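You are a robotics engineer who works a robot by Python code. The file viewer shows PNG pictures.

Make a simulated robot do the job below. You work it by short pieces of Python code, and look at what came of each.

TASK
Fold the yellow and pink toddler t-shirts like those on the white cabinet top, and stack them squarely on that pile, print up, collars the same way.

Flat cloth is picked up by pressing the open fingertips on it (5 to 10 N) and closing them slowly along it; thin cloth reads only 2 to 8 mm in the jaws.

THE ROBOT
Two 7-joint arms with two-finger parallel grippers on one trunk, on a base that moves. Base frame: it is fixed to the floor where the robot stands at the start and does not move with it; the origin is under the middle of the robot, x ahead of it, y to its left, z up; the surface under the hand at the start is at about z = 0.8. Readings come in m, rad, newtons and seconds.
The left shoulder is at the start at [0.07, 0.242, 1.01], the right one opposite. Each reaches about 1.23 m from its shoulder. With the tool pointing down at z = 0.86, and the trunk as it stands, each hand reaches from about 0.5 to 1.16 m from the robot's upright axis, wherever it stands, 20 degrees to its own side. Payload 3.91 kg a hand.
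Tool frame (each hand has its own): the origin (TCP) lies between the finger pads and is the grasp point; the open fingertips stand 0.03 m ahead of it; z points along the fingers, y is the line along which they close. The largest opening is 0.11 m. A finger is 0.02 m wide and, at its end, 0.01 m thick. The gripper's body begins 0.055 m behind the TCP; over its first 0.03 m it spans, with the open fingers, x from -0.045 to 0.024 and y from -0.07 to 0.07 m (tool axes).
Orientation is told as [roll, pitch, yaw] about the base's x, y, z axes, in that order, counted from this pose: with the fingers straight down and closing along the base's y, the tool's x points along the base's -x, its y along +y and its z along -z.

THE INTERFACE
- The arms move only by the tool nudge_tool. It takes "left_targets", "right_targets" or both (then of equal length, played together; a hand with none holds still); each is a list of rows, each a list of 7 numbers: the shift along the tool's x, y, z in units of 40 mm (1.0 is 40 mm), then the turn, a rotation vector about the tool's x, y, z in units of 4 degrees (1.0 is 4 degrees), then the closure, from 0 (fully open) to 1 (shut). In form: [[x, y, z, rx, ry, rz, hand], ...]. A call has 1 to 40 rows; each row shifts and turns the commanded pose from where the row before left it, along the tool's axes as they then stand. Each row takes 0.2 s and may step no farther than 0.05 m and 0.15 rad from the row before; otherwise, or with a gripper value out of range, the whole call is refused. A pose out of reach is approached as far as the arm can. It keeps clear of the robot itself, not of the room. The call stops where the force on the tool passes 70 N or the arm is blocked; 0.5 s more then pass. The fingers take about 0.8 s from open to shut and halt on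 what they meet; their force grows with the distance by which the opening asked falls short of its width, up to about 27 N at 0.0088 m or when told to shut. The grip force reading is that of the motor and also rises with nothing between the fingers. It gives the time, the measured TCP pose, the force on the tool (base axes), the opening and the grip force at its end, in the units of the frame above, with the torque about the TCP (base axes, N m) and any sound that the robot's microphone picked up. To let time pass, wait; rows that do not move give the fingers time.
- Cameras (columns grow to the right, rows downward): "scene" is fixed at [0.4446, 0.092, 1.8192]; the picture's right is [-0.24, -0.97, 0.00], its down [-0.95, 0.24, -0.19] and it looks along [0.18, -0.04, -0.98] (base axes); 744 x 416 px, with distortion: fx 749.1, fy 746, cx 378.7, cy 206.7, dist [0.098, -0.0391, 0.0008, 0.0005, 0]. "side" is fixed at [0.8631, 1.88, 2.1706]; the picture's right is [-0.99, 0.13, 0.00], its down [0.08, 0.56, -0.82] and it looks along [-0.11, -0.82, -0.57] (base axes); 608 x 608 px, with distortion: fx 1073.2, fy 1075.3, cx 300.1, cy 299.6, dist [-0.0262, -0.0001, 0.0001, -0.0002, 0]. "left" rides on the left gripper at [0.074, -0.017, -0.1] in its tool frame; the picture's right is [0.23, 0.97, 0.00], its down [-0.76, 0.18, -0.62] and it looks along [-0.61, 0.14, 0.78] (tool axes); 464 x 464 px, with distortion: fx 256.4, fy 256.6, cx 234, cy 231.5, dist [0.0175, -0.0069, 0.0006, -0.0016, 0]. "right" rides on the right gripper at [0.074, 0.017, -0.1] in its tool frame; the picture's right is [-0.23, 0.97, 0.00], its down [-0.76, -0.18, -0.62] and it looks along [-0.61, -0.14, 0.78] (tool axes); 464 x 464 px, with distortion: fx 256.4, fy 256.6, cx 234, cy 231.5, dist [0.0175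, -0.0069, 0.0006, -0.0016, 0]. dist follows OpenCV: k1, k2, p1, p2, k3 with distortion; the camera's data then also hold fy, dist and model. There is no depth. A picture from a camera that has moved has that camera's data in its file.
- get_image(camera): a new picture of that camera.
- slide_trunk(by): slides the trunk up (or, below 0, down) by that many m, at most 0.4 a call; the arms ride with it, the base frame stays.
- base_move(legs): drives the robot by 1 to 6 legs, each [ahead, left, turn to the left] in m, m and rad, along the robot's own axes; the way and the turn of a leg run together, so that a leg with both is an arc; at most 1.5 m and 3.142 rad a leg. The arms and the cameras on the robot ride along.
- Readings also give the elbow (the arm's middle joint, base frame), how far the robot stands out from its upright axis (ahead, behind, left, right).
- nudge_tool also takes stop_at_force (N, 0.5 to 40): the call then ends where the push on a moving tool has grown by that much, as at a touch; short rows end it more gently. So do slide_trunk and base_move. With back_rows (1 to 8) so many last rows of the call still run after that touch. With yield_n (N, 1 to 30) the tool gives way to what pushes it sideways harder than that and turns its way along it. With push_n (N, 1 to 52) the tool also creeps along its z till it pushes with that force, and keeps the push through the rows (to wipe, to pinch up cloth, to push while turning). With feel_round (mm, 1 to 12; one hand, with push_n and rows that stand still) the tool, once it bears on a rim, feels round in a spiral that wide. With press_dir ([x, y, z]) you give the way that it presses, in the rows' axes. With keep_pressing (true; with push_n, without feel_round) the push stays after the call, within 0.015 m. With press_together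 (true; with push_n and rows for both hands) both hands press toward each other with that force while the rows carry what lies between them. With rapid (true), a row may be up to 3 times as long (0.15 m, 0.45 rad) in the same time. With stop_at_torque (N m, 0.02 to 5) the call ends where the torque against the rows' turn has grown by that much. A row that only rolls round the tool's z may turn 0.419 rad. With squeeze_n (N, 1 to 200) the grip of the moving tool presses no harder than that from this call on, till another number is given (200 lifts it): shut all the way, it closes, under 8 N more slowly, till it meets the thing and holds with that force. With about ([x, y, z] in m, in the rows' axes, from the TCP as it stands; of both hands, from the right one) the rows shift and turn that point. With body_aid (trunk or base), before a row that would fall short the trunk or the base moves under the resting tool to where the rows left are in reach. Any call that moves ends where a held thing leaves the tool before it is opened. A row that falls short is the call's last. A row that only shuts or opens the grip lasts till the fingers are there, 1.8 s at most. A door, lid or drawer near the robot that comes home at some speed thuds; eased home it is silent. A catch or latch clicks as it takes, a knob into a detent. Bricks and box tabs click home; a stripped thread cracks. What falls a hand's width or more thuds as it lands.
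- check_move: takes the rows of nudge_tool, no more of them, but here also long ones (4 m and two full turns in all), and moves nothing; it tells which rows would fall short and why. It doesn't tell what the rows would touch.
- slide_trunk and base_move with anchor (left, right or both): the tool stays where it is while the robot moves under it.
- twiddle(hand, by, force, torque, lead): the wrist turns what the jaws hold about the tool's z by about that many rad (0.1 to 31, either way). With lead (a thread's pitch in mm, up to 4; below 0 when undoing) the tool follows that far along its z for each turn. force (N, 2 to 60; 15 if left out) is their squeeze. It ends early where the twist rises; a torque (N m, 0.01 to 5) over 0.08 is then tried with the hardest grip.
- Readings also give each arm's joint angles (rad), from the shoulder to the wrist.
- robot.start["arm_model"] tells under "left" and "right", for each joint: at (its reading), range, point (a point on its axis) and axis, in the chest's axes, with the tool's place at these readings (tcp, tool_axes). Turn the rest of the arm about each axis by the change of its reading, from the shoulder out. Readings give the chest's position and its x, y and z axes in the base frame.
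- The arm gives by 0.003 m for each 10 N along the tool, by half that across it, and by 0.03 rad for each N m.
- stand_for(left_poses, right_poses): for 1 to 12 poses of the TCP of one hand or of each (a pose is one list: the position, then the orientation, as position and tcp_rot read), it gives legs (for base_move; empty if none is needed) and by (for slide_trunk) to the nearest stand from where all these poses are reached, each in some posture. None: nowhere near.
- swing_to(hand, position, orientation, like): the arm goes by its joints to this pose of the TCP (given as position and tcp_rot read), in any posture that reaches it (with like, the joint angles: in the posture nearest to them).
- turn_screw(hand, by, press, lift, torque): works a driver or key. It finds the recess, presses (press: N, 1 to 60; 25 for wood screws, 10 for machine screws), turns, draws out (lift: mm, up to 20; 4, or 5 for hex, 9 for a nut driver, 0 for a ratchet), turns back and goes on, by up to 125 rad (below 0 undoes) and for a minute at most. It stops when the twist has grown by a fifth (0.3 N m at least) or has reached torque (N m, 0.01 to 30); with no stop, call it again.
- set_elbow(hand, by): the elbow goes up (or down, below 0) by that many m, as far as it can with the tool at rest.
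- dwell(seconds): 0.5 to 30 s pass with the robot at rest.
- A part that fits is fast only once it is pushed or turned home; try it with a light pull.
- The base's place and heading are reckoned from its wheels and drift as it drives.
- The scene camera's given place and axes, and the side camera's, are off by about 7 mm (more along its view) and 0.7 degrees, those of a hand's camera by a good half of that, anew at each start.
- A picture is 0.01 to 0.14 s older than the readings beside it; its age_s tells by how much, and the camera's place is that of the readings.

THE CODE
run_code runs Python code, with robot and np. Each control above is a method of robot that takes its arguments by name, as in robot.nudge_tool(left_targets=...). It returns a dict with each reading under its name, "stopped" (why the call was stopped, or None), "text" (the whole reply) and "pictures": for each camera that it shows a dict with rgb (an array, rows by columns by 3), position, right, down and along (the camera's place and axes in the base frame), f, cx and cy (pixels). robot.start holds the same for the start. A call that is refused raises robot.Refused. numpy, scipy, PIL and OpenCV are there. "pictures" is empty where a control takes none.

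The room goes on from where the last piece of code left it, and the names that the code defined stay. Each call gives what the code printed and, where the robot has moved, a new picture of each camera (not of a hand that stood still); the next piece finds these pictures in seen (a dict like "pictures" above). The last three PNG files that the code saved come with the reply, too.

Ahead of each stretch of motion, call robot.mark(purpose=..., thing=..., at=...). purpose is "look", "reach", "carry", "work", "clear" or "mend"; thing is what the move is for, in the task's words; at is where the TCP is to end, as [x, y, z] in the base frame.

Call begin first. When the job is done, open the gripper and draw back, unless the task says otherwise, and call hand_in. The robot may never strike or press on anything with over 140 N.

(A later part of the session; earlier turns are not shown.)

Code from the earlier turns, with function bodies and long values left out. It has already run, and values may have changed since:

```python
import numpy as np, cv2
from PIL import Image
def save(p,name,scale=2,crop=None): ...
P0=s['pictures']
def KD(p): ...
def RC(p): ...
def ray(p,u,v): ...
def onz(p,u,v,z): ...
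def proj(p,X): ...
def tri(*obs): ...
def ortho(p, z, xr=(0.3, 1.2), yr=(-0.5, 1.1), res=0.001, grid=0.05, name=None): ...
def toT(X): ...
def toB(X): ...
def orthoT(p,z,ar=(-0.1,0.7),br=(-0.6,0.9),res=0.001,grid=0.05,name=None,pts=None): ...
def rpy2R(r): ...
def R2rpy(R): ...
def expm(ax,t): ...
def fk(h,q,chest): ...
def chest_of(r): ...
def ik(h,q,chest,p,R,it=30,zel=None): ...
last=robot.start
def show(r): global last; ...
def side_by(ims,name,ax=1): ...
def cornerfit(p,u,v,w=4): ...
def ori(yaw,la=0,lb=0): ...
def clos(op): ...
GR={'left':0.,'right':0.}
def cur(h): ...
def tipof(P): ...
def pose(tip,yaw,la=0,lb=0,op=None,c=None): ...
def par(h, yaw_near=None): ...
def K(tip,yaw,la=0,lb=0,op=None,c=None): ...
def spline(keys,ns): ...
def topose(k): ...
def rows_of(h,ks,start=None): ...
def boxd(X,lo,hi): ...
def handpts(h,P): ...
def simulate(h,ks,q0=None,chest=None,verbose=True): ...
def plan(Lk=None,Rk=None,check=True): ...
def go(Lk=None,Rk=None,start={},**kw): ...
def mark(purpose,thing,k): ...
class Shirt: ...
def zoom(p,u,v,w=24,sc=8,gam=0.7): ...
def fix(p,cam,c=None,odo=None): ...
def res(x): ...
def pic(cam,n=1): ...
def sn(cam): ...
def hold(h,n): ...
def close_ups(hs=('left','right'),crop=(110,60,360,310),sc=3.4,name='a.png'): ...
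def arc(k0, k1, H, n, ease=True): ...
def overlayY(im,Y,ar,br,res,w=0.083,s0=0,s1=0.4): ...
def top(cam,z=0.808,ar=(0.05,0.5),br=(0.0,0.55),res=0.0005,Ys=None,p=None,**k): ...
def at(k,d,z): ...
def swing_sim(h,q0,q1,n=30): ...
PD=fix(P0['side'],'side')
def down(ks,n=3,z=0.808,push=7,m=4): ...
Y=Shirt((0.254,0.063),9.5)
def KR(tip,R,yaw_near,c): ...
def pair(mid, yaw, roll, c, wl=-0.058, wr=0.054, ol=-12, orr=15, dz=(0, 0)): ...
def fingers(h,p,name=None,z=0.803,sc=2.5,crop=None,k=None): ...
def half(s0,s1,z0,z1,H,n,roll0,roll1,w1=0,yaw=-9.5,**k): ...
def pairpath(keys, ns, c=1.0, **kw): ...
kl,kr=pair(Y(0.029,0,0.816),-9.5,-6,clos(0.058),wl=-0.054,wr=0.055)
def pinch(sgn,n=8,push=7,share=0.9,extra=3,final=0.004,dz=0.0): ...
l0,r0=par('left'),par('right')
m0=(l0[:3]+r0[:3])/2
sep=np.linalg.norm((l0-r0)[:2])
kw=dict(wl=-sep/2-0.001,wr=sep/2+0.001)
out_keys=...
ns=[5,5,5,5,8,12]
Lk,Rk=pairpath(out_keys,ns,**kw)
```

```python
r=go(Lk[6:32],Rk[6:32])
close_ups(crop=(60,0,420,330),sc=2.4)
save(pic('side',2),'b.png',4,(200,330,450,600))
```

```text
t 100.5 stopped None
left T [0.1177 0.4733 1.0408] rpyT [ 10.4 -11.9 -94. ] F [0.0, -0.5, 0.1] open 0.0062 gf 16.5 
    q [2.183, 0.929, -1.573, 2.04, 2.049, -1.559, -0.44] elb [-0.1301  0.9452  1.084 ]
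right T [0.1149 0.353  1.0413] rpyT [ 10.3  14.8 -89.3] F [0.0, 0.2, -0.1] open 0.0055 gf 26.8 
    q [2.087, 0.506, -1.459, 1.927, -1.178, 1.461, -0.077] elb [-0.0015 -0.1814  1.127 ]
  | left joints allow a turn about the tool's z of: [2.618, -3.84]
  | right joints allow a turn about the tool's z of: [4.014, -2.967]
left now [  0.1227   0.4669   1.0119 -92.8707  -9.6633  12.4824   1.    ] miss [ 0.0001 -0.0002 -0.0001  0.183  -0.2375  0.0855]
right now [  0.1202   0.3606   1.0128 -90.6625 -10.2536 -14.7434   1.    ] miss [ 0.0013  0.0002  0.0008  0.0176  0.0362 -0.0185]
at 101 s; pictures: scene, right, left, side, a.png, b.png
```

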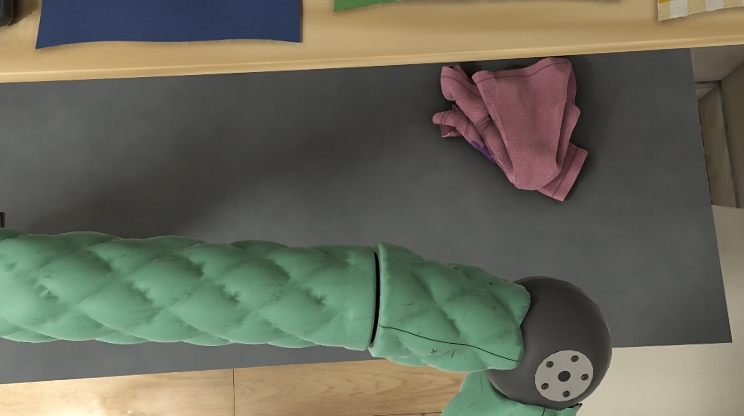

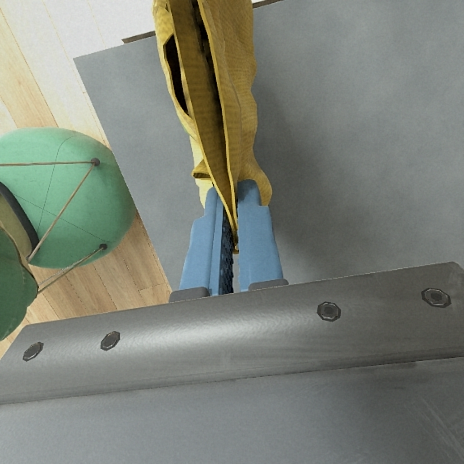

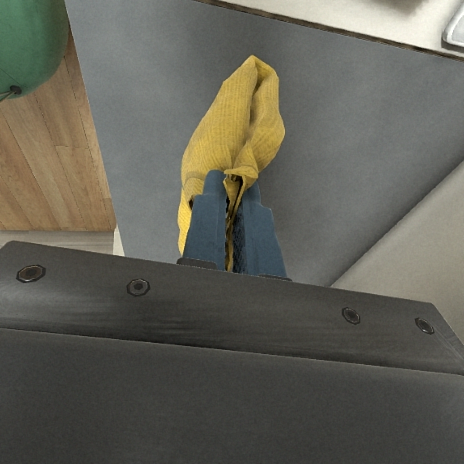

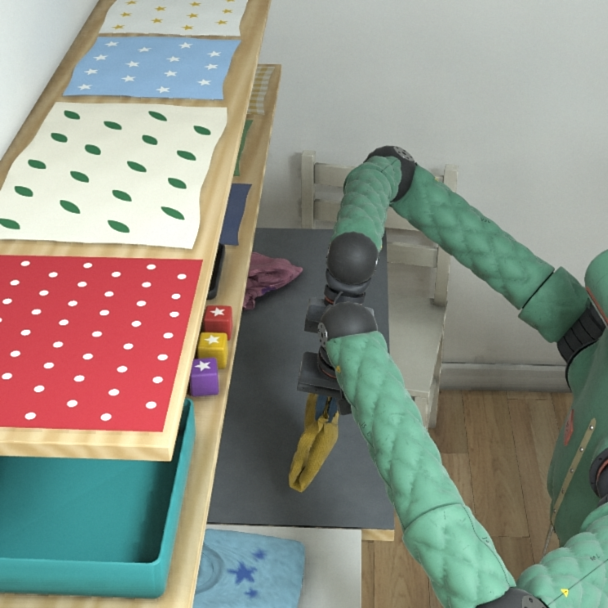

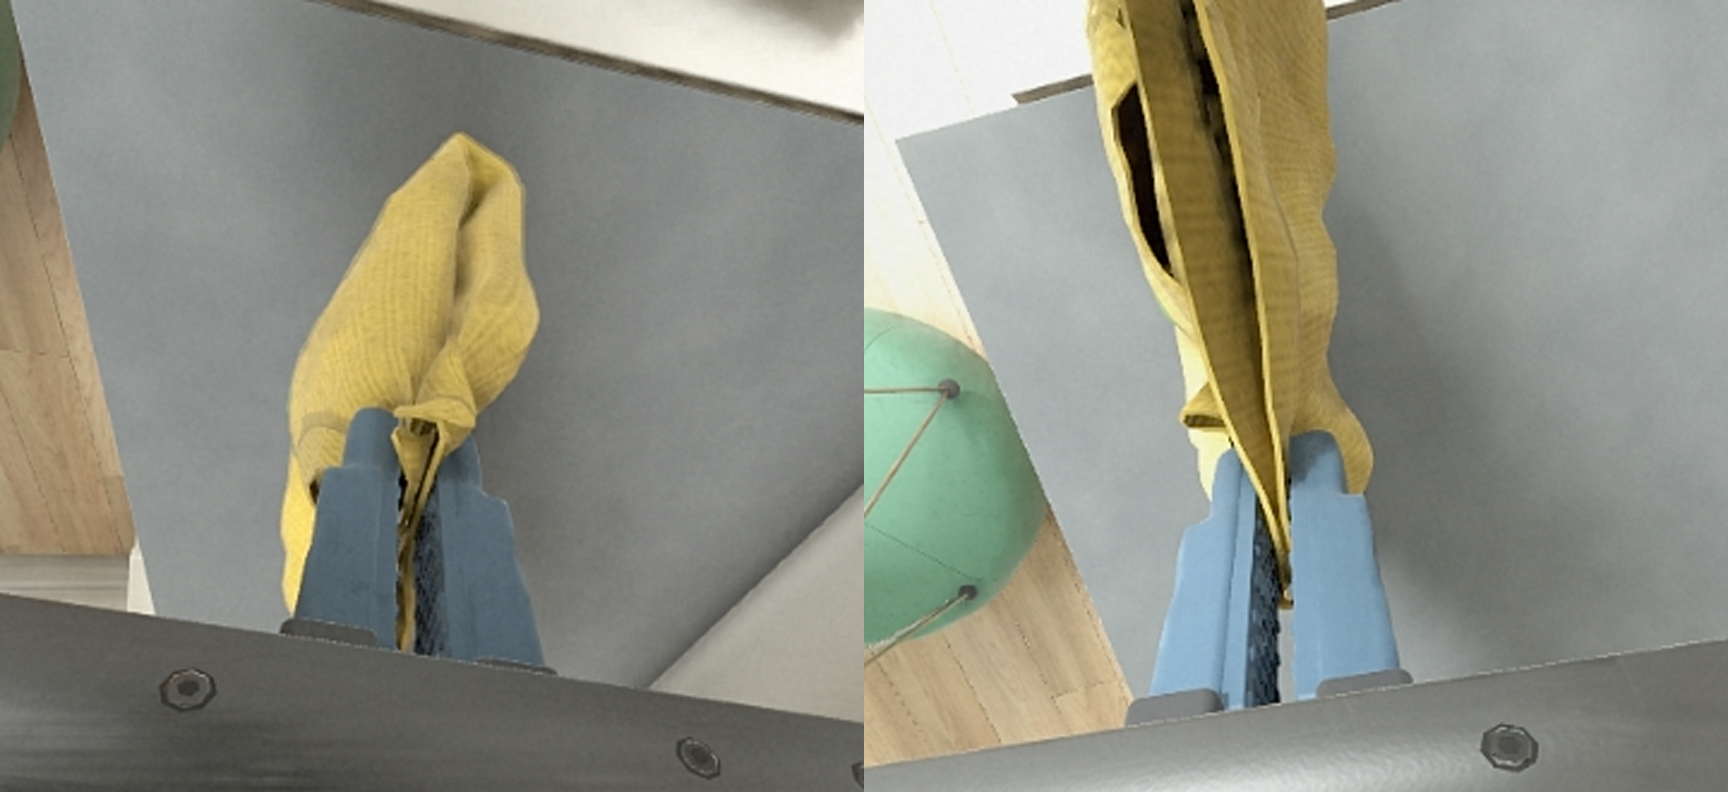

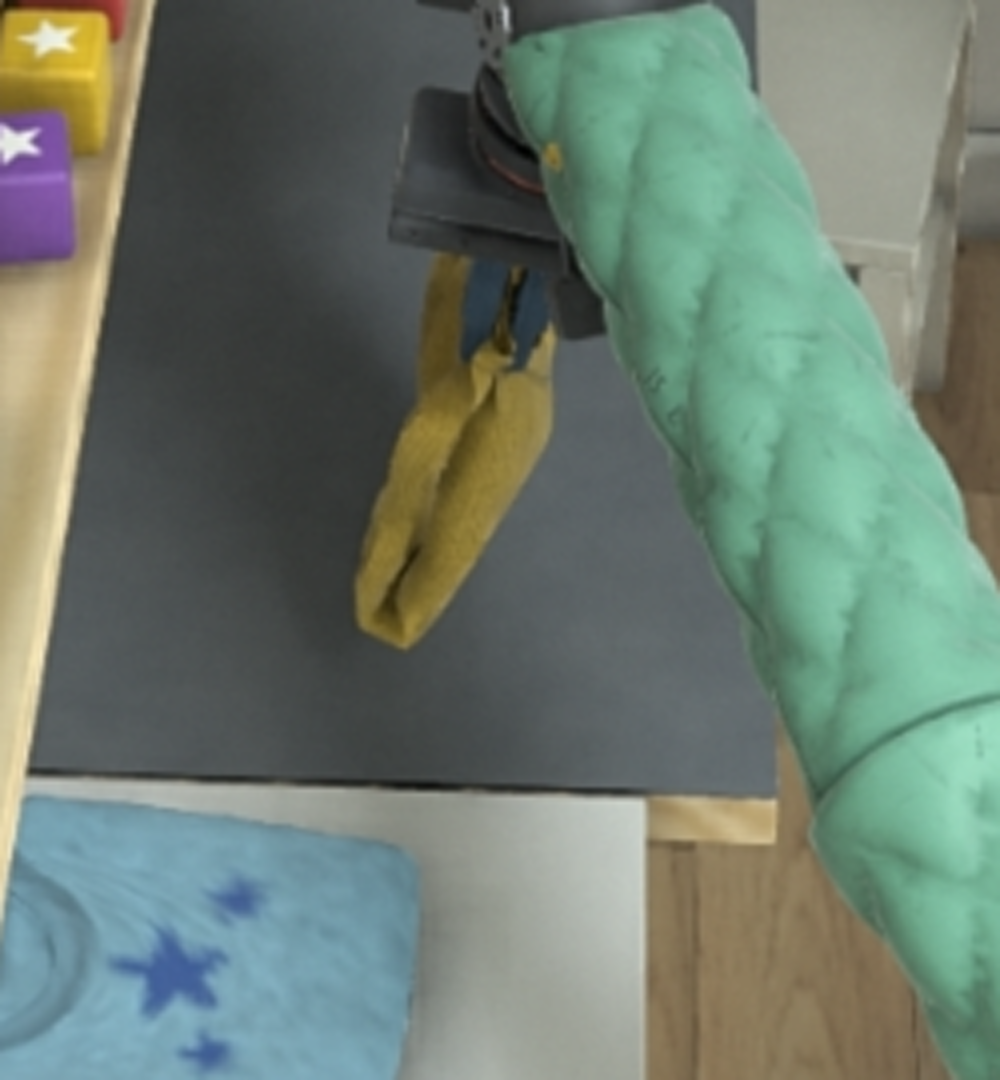

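```python
pl,pd=pic('left',1),pic('side',1)
X,e=tri((pl,252,56),(pd,301,492)); print(toT(X),e,'tip',par('left')[:3])
l0,r0=par('left'),par('right'); m0=(l0[:3]+r0[:3])/2
lay=[[*m0,-91.8,-10],[0.128,0.60,1.014,-92,-10],[0.143,0.650,1.000,-92,-13],[0.195,0.649,0.966,-92,-23],[0.248,0.647,0.918,-92,-22],[0.284,0.646,0.879,-92,-4],[0.294,0.645,0.863,-92,20]]
ns=[7,4,5,4,4,4]
Lk,Rk=pairpath(lay,ns,**kw)
plan(Lk,Rk)
for h,ks in(('left',Lk),('right',Rk)):
    o=simulate(h,ks,verbose=False); print(h,[round(float((boxd(x[1],[0.255,-0.7,1.177],[0.7,1.1,1.46])-x[2]).min()),3) for x in o])
```

```text
[0.1581 0.4899 0.8637] [0.000559698428559631, 0.0005596984285597143] tip [0.1227 0.4669 1.0119]
left 28 rows; max step 0.035 m 0.115 rad
left shelf 0.029 (row 22) table 0.116 ikerr 0.0000 q [ 1.93  0.92 -1.77  1.41  2.13 -1.89 -1.  ] elbow [-0.08  0.94  1.  ]
right 28 rows; max step 0.034 m 0.115 rad
right shelf 0.033 (row 22) table 0.109 ikerr 0.0001 q [ 1.78 -0.05 -1.53  1.03 -0.99  1.6  -0.36] elbow [0.1  0.11 0.99]
hand-hand 0.029 (row 26)
every row is in reach
left [0.105, 0.104, 0.103, 0.102, 0.101, 0.1, 0.098, 0.097, 0.096, 0.095, 0.095, 0.094, 0.094, 0.093, 0.091, 0.088, 0.08, 0.068, 0.059, 0.053, 0.044, 0.033, 0.029, 0.033, 0.038, 0.045, 0.053, 0.062]
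right [0.11, 0.11, 0.109, 0.108, 0.107, 0.105, 0.104, 0.102, 0.101, 0.1, 0.099, 0.098, 0.098, 0.097, 0.095, 0.092, 0.086, 0.075, 0.066, 0.06, 0.051, 0.039, 0.033, 0.036, 0.041, 0.047, 0.055, 0.064]
at 101 s; pictures: scene, side
```

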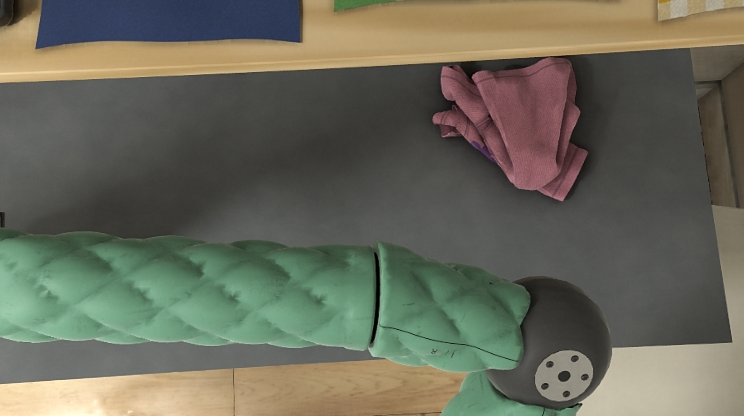

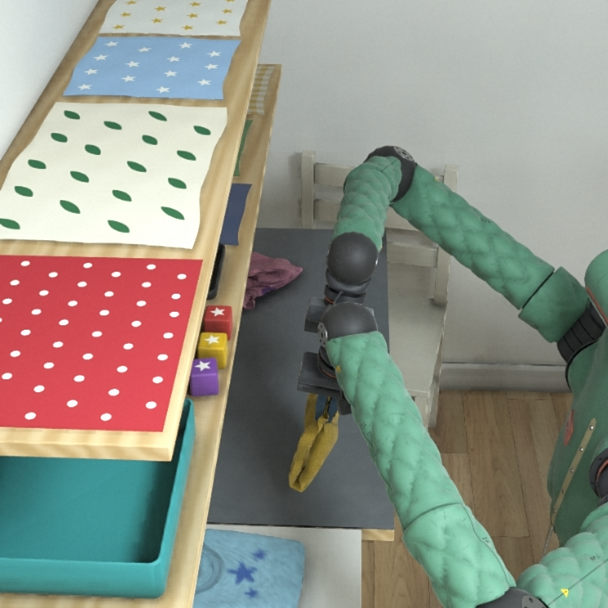

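```python
lay=[[*m0,-91.8,-10],[0.102,0.59,0.995,-92,-6],[0.100,0.652,0.975,-92,-4],[0.16,0.652,0.973,-92,-10],[0.208,0.651,0.953,-92,-21],[0.25,0.649,0.915,-92,-22],[0.284,0.648,0.879,-92,-4],[0.295,0.647,0.865,-92,20]]
ns=[7,5,4,4,4,4,4]
Lk,Rk=pairpath(lay,ns,**kw)
plan(Lk,Rk,check=False)
r=go(Lk[:20],Rk[:20])
close_ups(crop=(0,0,464,330),sc=1.9)
save(pic('side',2),'b.png',5,(180,420,420,608))
```

```text
left 32 rows; max step 0.032 m 0.115 rad
left shelf 0.030 (row 26) table 0.118 ikerr 0.0000 q [ 1.93  0.92 -1.76  1.41  2.13 -1.9  -1.  ] elbow [-0.08  0.94  1.  ]
right 32 rows; max step 0.032 m 0.115 rad
right shelf 0.033 (row 26) table 0.111 ikerr 0.0001 q [ 1.78 -0.06 -1.53  1.02 -0.98  1.6  -0.37] elbow [0.1  0.11 0.99]
hand-hand 0.029 (row 3)
t 106.2 stopped None
left T [0.2005 0.71   0.9804] rpyT [ 21.  -11.4 -96.4] F [-0.2, -0.5, 0.3] open 0.006 gf 16.5 
    q [2.063, 1.25, -1.59, 1.936, 1.815, -1.515, -0.909] elb [-0.237   1.0371  0.977 ]
right T [0.1953 0.5901 0.9792] rpyT [ 21.6  13.8 -86.5] F [-0.8, 0.3, 0.2] open 0.0055 gf 27.0 
    q [2.075, 0.08, -1.606, 1.595, -1.433, 1.29, -0.035] elb [0.0499 0.043  1.142 ]
  | left joints allow a turn about the tool's z of: [2.094, -3.84]
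  | right joints allow a turn about the tool's z of: [3.665, -2.967]
left now [  0.2106   0.7033   0.953  -94.2457 -19.8241  13.1628   1.    ] miss [ 0.0007 -0.001  -0.     -0.0138  0.4216  0.1787]
right now [  0.2059   0.5974   0.9521 -89.1028 -20.9488 -14.4653   1.    ] miss [-0.0002 -0.0002 -0.0009  0.1016  0.0833  0.1443]
at 107 s; pictures: scene, right, left, side, a.png, b.png
```

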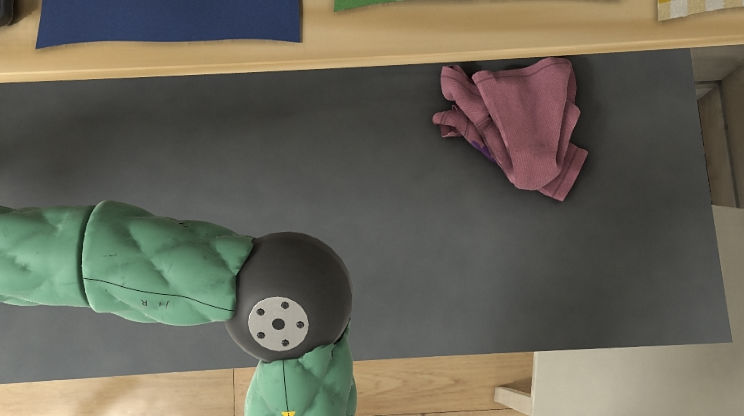

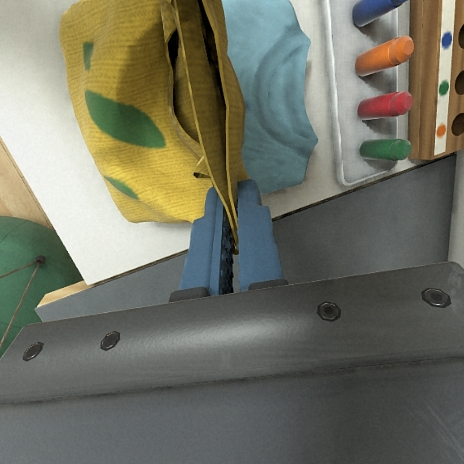

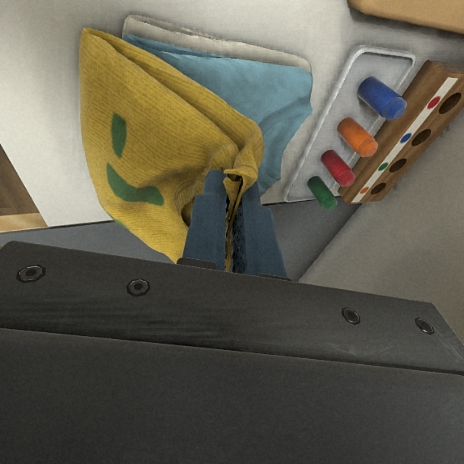

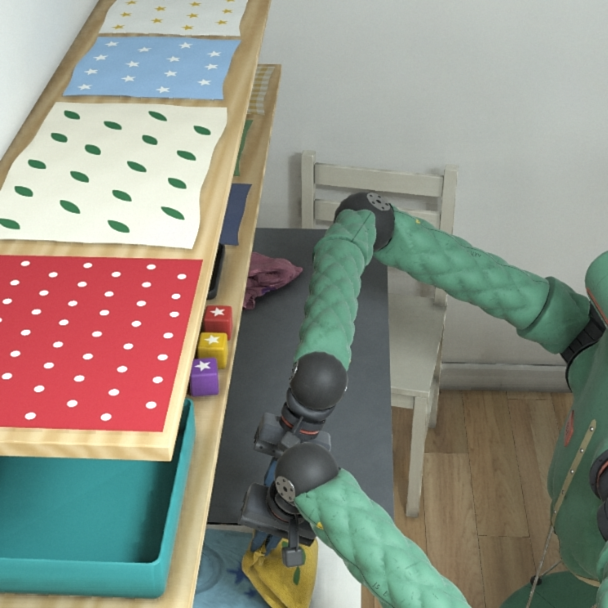

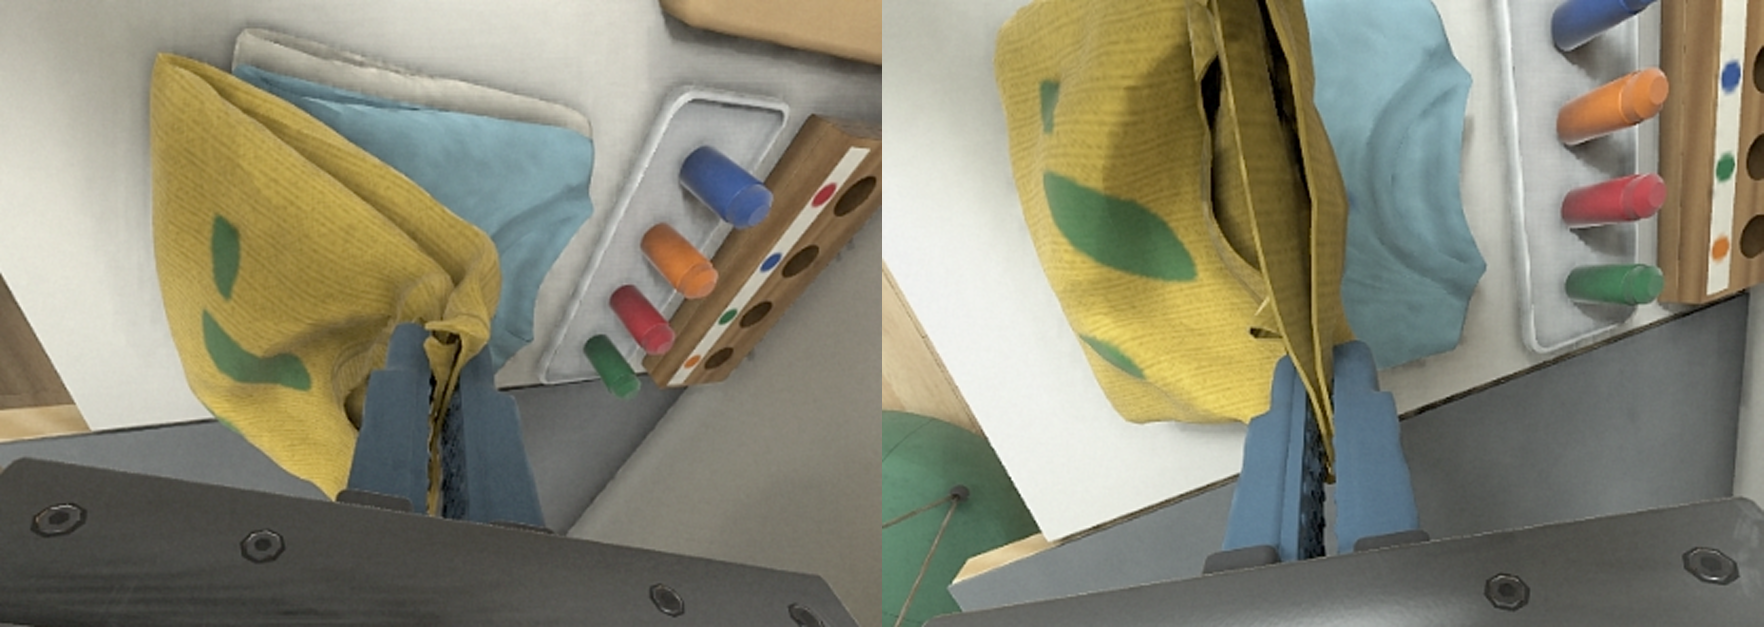

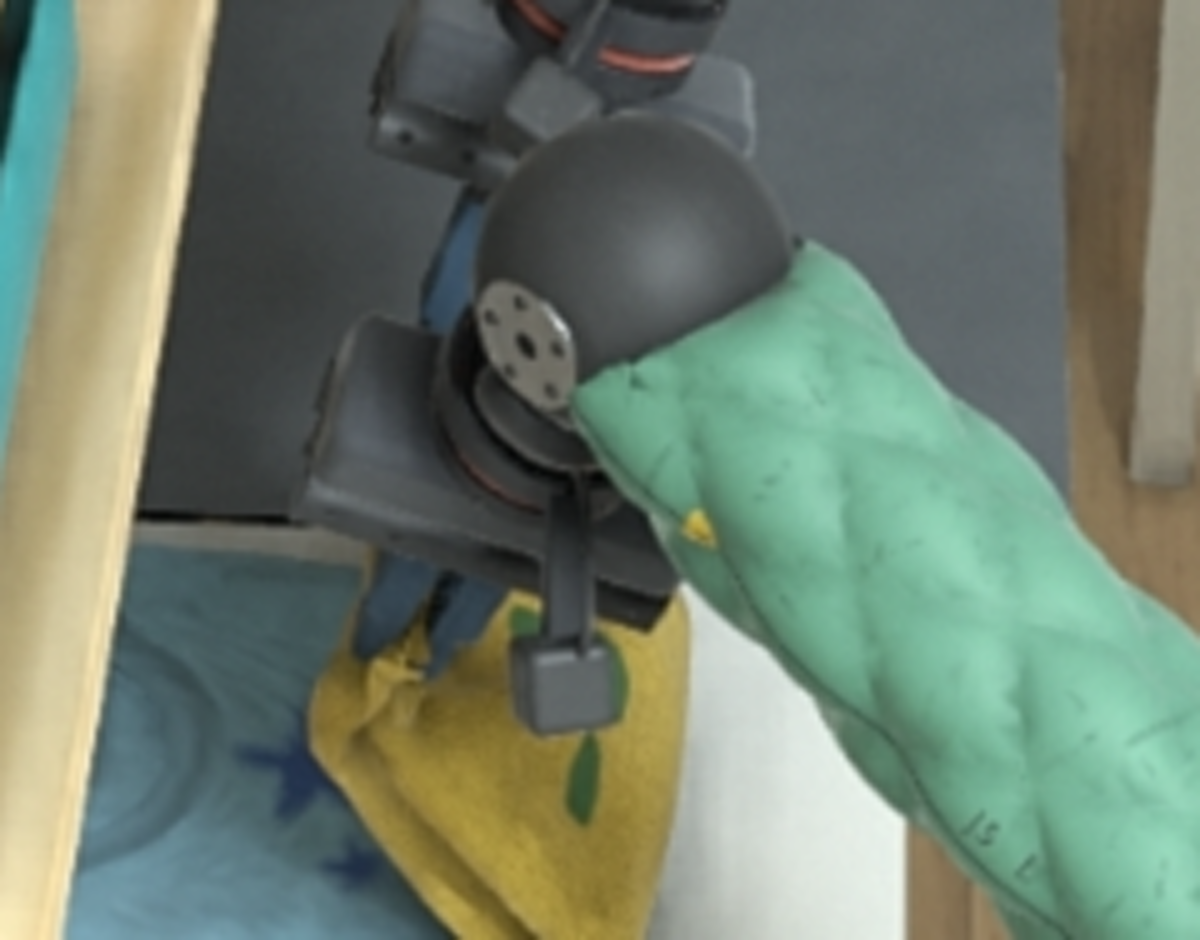

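```python
pl,pr=pic('left',2),pic('right',2); PLp,PRp=pl,pr
for nm,a,b in(('green top',(330,203),(406,149)),('red top',(347,177),(407,101)),('orange top',(370,147),(408,46)),('neck R',(277,179),(317,140)),('neck L',(312,110),(310,41)),('tray corner',(284,201),(342,184))):
    X,e=tri((pl,*a),(pr,*b)); print(nm,toT(X),np.round(e,4))
print('blue marker top',toT(onz(pl,396,107,0.87)))
side_by([orthoT(p,0.83,(0.1,0.5),(0.5,0.8),0.0005,0.02) for p in(pl,pr)],'a.png')
```

```text
green top [0.4291 0.5609 0.8577] [0.0023 0.0023]
red top [0.4305 0.6093 0.8559] [0.003 0.003]
orange top [0.4301 0.6579 0.8577] [0.0021 0.0021]
neck R [0.3363 0.5957 0.8349] [0.0019 0.0019]
neck L [0.3467 0.686  0.829 ] [0.0005 0.0005]
tray corner [0.3778 0.5315 0.8177] [0.0001 0.0001]
blue marker top [0.4072 0.713  0.87  ]
at 107 s; pictures: a.png
```

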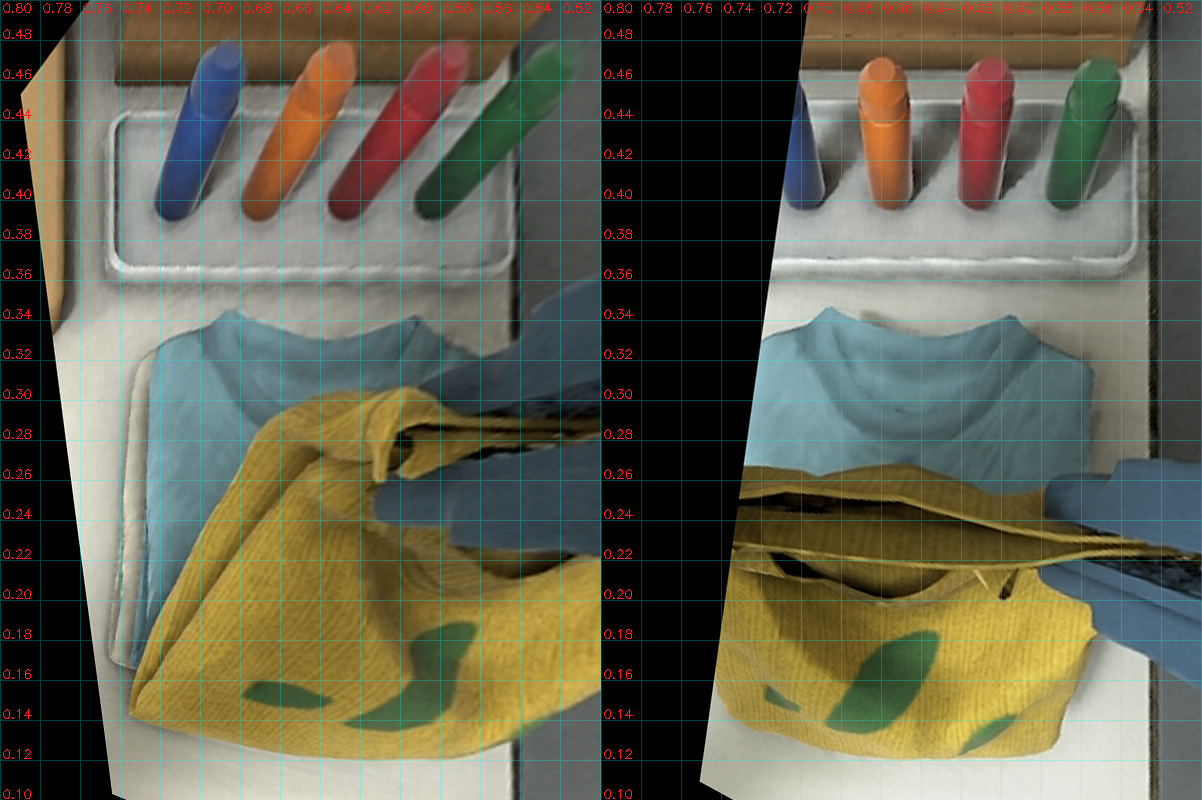

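```python
l0,r0=par('left'),par('right'); m0=(l0[:3]+r0[:3])/2
lay=[[*m0,-92,-21],[0.25,0.648,0.915,-92.3,-22],[0.284,0.646,0.879,-92.5,-4],[0.294,0.645,0.864,-92.5,20]]
Lk,Rk=pairpath(lay,[4,4,4],**kw)
plan(Lk,Rk,check=False)
r=go(Lk,Rk)
close_ups(crop=(0,0,464,330),sc=1.9)
PILE=Shirt((0.344,0.643),-92.7)
def pileview(z=0.85,cams=('left','right','side'),name='b.png',ar=(0.1,0.42),br=(0.5,0.8),res=0.00052):
    side_by([top(c,z,ar,br,res,PILE,w=0.081,s1=0.195) for c in cams],name)
pileview()
```

```text
left 12 rows; max step 0.015 m 0.115 rad
left shelf 0.029 (row 6) table 0.117 ikerr 0.0000 q [ 1.91  0.92 -1.74  1.41  2.12 -1.91 -0.99] elbow [-0.08  0.94  0.99]
right 12 rows; max step 0.015 m 0.115 rad
right shelf 0.033 (row 6) table 0.110 ikerr 0.0000 q [ 1.78 -0.04 -1.53  1.05 -0.98  1.59 -0.35] elbow [0.1  0.11 0.99]
hand-hand 0.029 (row 2)
t 110.2 stopped None
left T [0.3071 0.704  0.8917] rpyT [-20.3 -11.1 -88.5] F [0.0, -0.5, 0.7] open 0.0055 gf 27.2 
    q [1.936, 0.929, -1.749, 1.442, 2.122, -1.904, -0.983] elb [-0.0875  0.9461  1.001 ]
right T [0.3021 0.5829 0.8915] rpyT [-20.6  14.3 -97.7] F [0.4, 1.0, 0.4] open 0.0053 gf 27.0 
    q [1.784, -0.023, -1.511, 1.086, -0.997, 1.585, -0.33] elb [0.1027 0.0977 0.997 ]
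  | left joints allow a turn about the tool's z of: [1.92, -4.189]
  | right joints allow a turn about the tool's z of: [3.84, -2.618]
left now [  0.2968   0.6983   0.8641 -90.456   20.113   11.1888   1.    ] miss [ 0.0005 -0.      0.0001 -0.0794 -0.1043 -0.1844]
right now [  0.2925   0.5912   0.8643 -95.1239  18.8    -16.3771   1.    ] miss [ 0.0009 -0.0005  0.0003  0.0357 -0.0474 -0.2365]
at 110 s; pictures: scene, right, left, side, a.png, b.png
```

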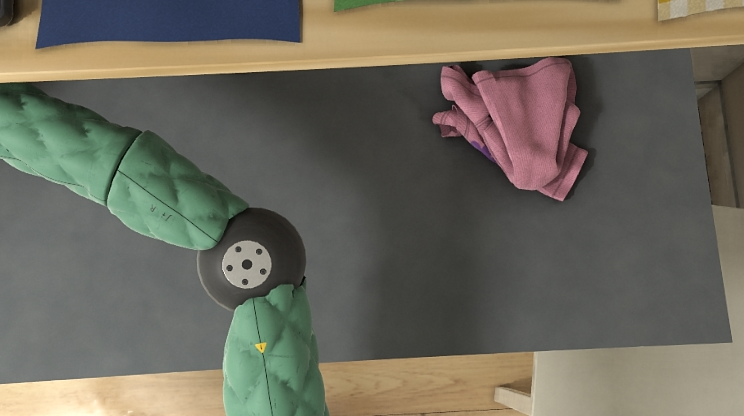

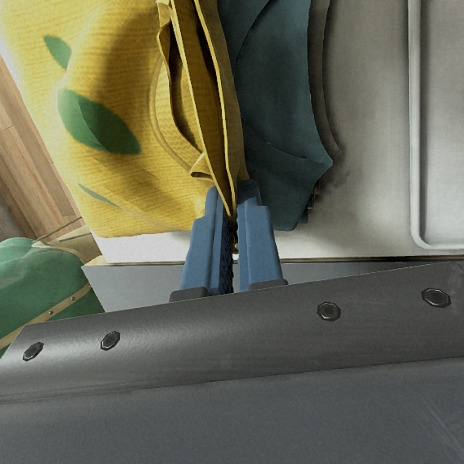

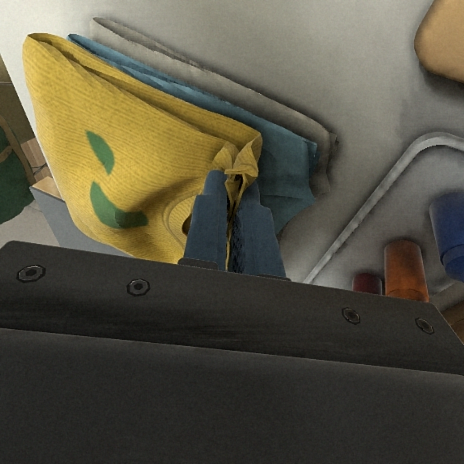

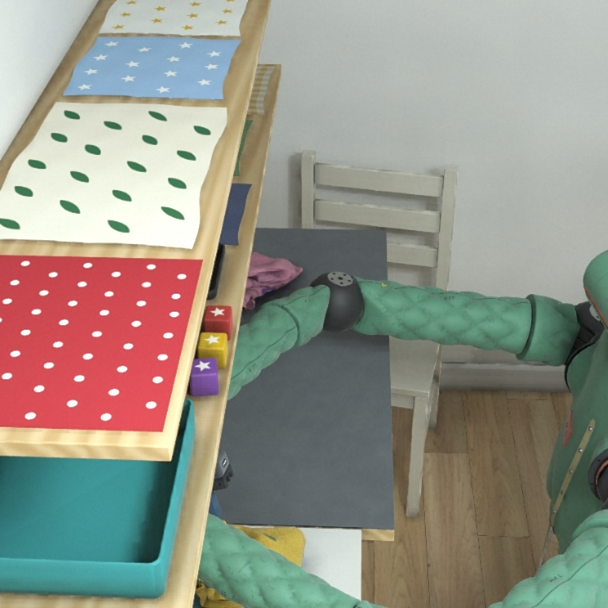

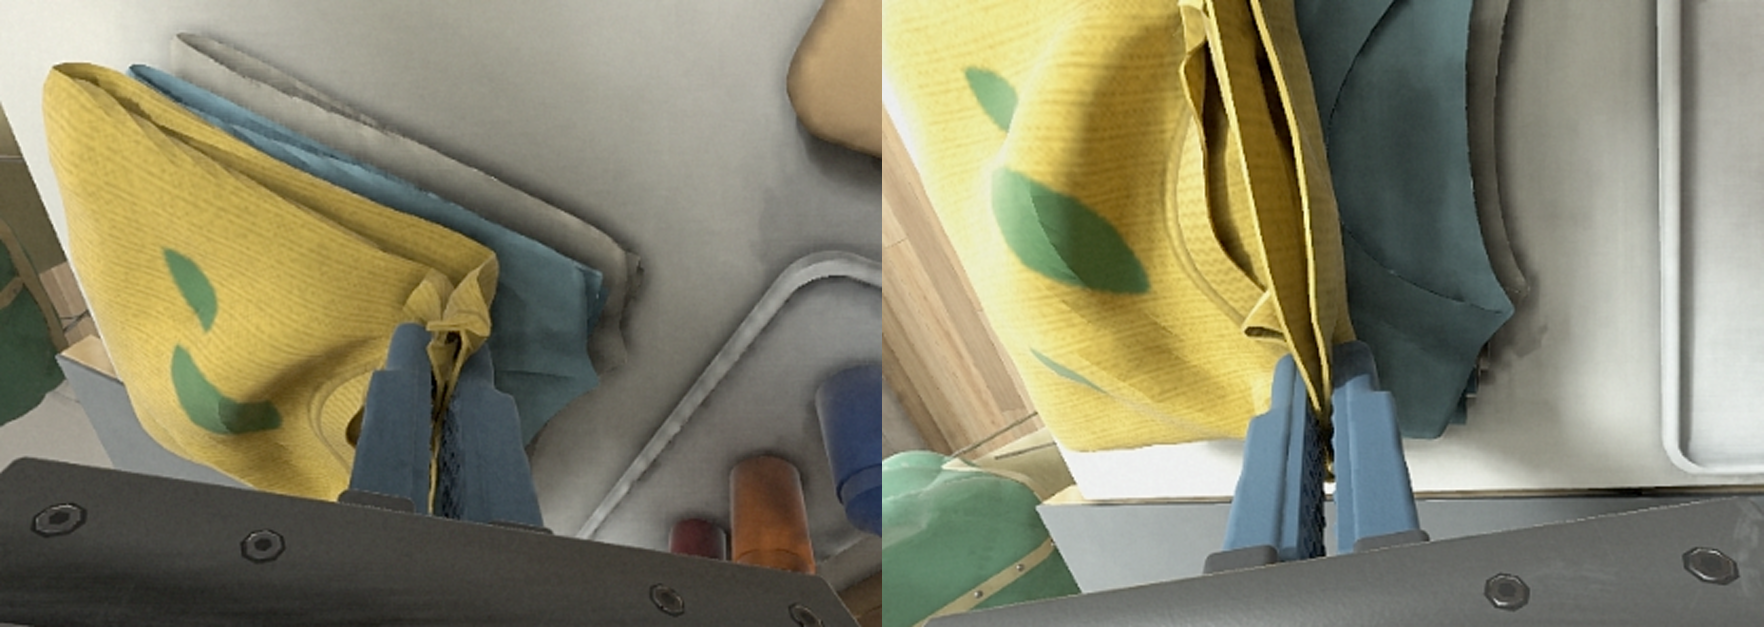

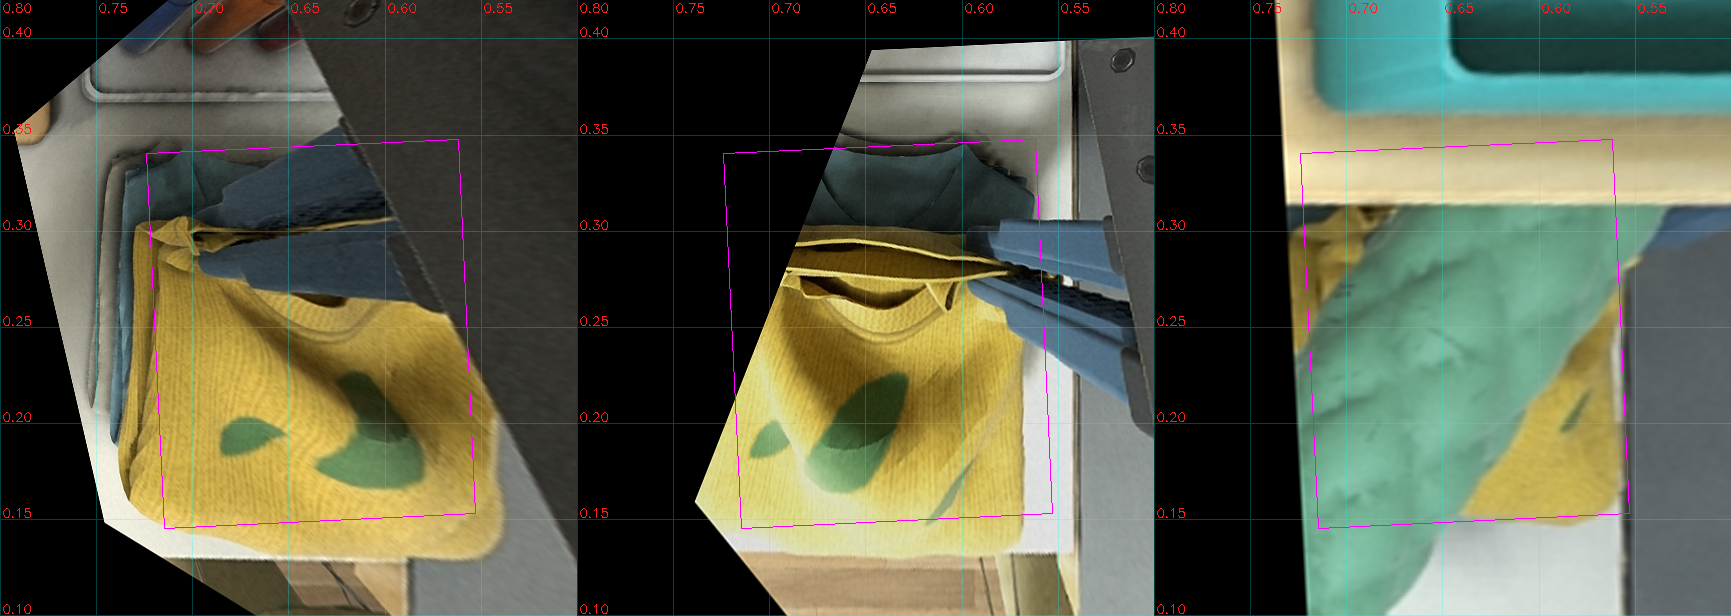

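```python
PILE=Shirt((0.344,0.643),-87.3)
l0,r0=par('left'),par('right'); m0=(l0[:3]+r0[:3])/2
keys=[[*m0,-92.5,20,1],[0.298,0.645,0.860,-92.5,20,1],[0.305,0.645,0.860,-92.5,17,clos(0.022)],[0.330,0.644,0.853,-92.5,8,clos(0.022)],[0.356,0.643,0.849,-92.5,2,clos(0.022)],[0.36,0.643,0.878,-92.5,-8,clos(0.026)]]
Lk,Rk=pairpath(keys,[2,4,4,4,3],**kw)
plan(Lk,Rk,check=False)
mark('clear','yellow t-shirt',Rk[-1])
r=go(Lk,Rk)
close_ups(crop=(0,0,464,330),sc=1.9)
pileview()
```

```text
left 17 rows; max step 0.014 m 0.069 rad
left shelf 0.036 (row 16) table 0.113 ikerr 0.0001 q [ 1.93  0.98 -1.7   1.51  1.88 -1.54 -1.08] elbow [-0.1   0.96  0.99]
right 17 rows; max step 0.014 m 0.069 rad
right shelf 0.039 (row 16) table 0.106 ikerr 0.0001 q [ 1.88 -0.01 -1.62  1.15 -1.31  1.35 -0.38] elbow [0.09 0.09 1.04]
hand-hand 0.029 (row 8)
t 114.5 stopped None
left T [0.3576 0.7034 0.9067] rpyT [  8.  -11.8 -94.4] F [-0.1, -0.1, 0.5] open 0.0257 gf 0.1 
    q [1.951, 0.984, -1.702, 1.529, 1.88, -1.539, -1.07] elb [-0.1114  0.965   0.998 ]
right T [0.3522 0.5824 0.9065] rpyT [  8.4  14.7 -90.5] F [-0.7, 0.1, 0.4] open 0.0264 gf 0.2 
    q [1.894, 0.002, -1.625, 1.18, -1.3, 1.346, -0.365] elb [0.0888 0.0849 1.05  ]
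  | left joints allow a turn about the tool's z of: [1.92, -4.189]
  | right joints allow a turn about the tool's z of: [3.491, -2.618]
left now [  0.3613   0.697    0.8776 -93.5327  -7.1627  12.3059   0.7636] miss [-0.0011  0.0007 -0.0004 -0.1905  0.1871 -0.0651]
right now [  0.3567   0.5899   0.8778 -91.6146  -8.6488 -14.5393   0.7636] miss [-0.001   0.0002 -0.0002 -0.1695 -0.1839  0.1534]
at 114 s; pictures: scene, right, left, side, a.png, b.png
```

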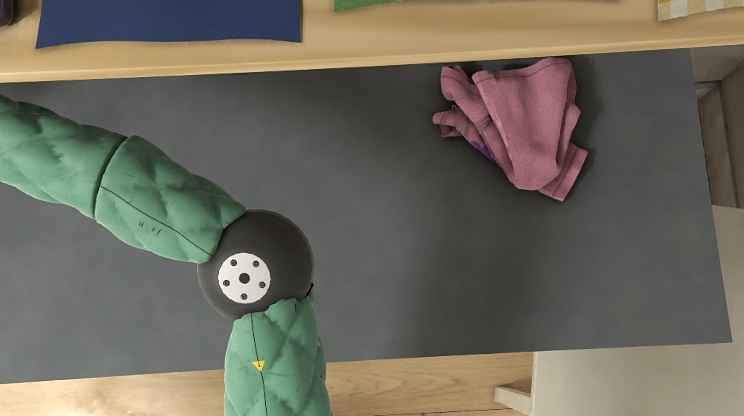

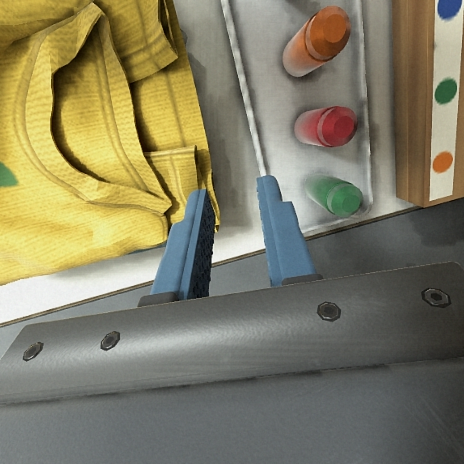

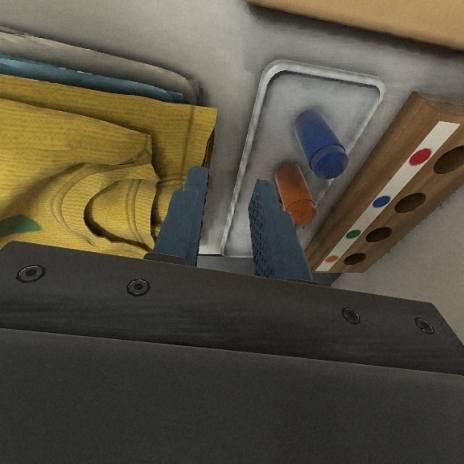

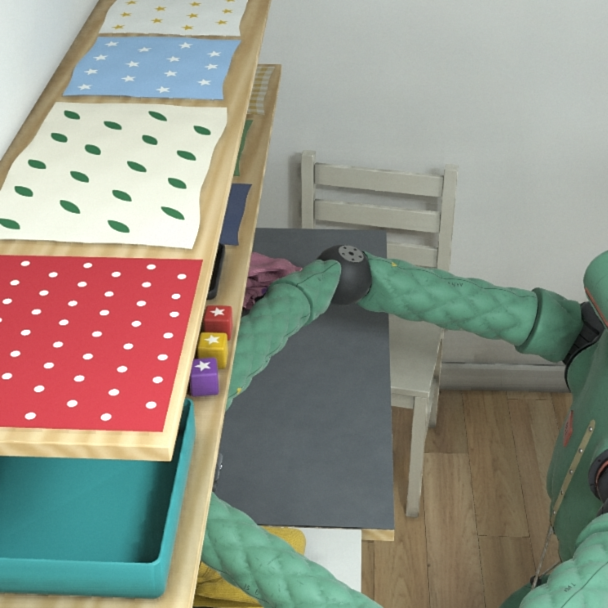

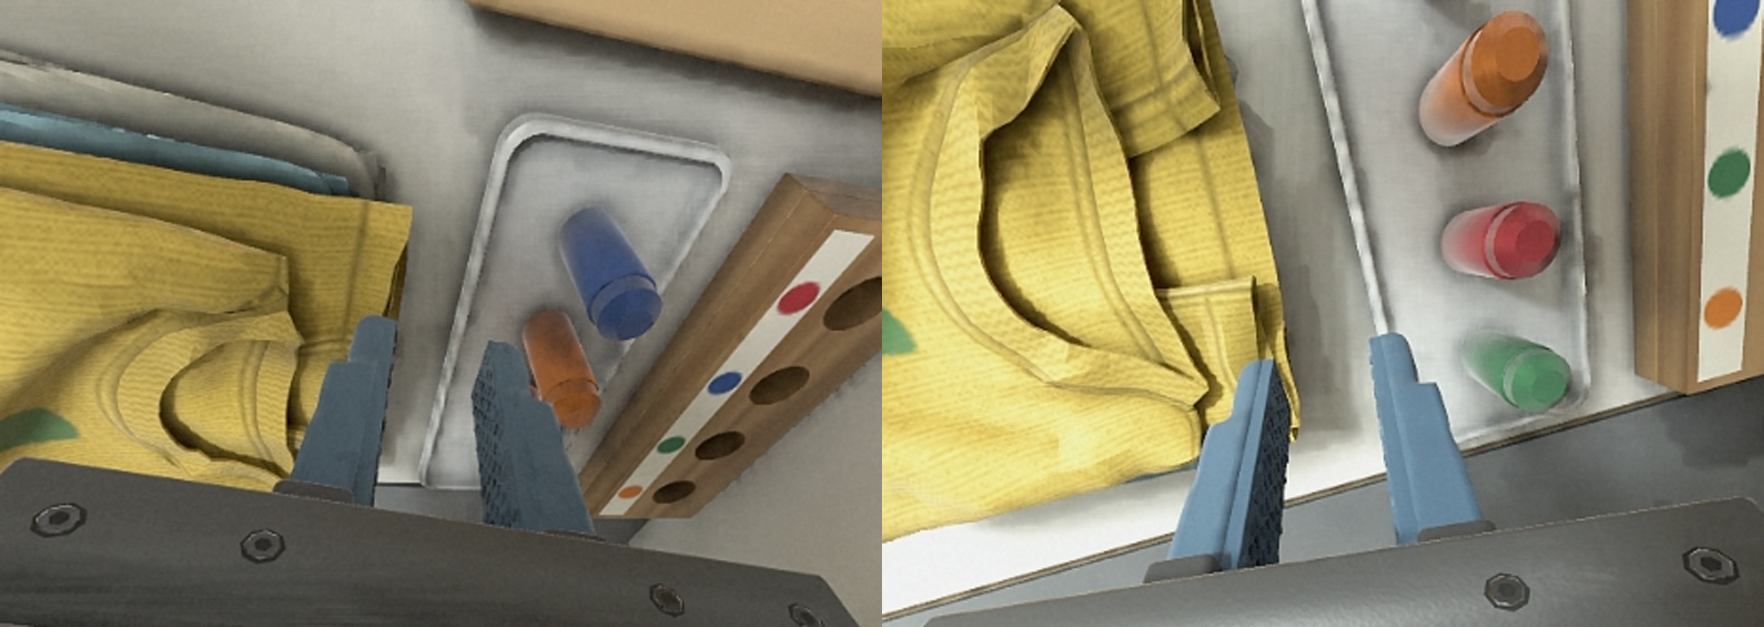

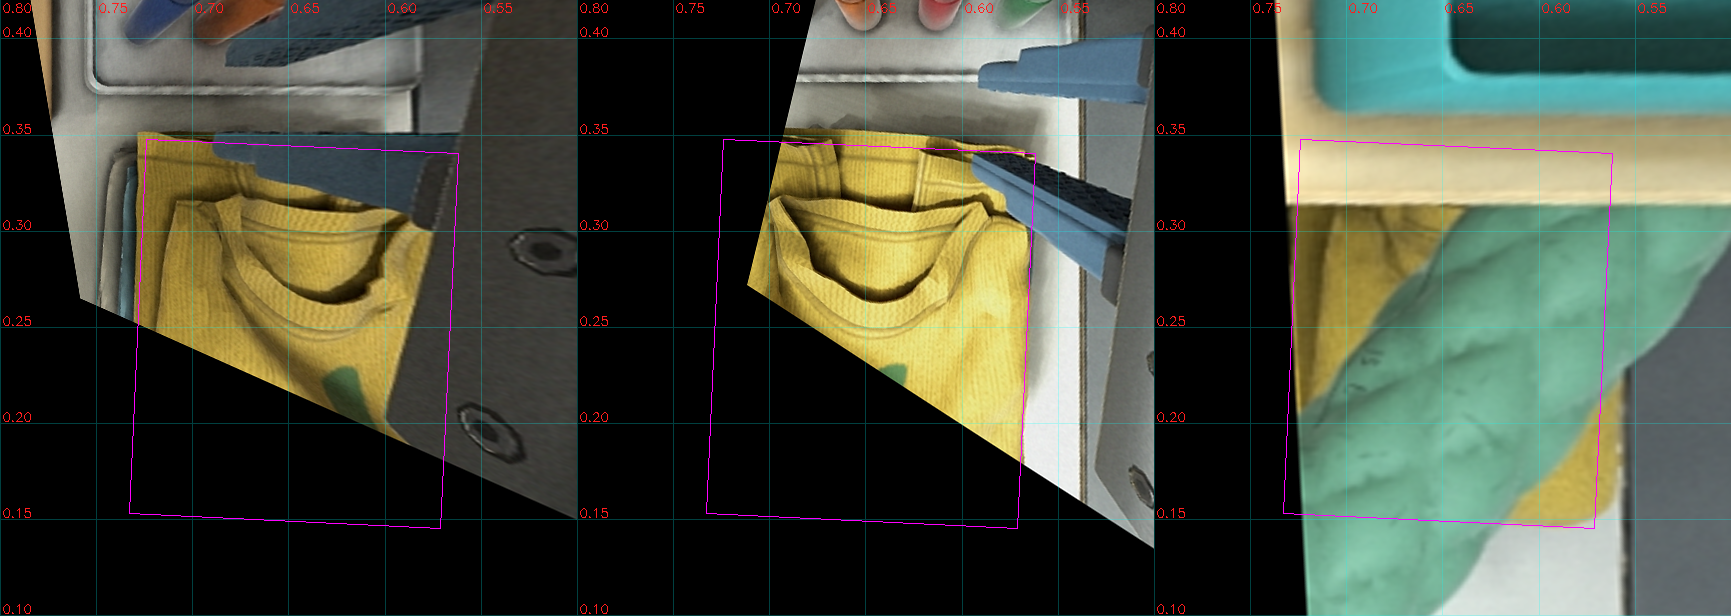

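```python
pl,pr=pic('left',3),pic('right',3); PLq,PRq=pl,pr
def gridimg(p,crop,sc,gam=0.8,step=20):
    im=p['rgb'][crop[1]:crop[3],crop[0]:crop[2]]; z=cv2.resize((255*(im/255.)**gam).astype(np.uint8),None,fx=sc,fy=sc,interpolation=cv2.INTER_CUBIC)
    for u in range(crop[0],crop[2]):
        if u%step==0:
            x=int((u-crop[0]+0.5)*sc); cv2.putText(z,str(u),(x-12,12),0,0.4,(255,0,0),1)
            for v in range(crop[1],crop[3]):
                if v%step==0: cv2.circle(z,(x,int((v-crop[1]+0.5)*sc)),1,(255,0,0),-1)
    for v in range(crop[1],crop[3]):
        if v%step==0: cv2.putText(z,str(v),(2,int((v-crop[1]+0.5)*sc)+4),0,0.4,(255,0,0),1)
    return z
Image.fromarray(gridimg(pl,(0,70,240,270),5,0.6)).save('a.png'); Image.fromarray(gridimg(pr,(0,0,240,290),4)).save('b.png')
```

```text
at 114 s; pictures: a.png, b.png
```

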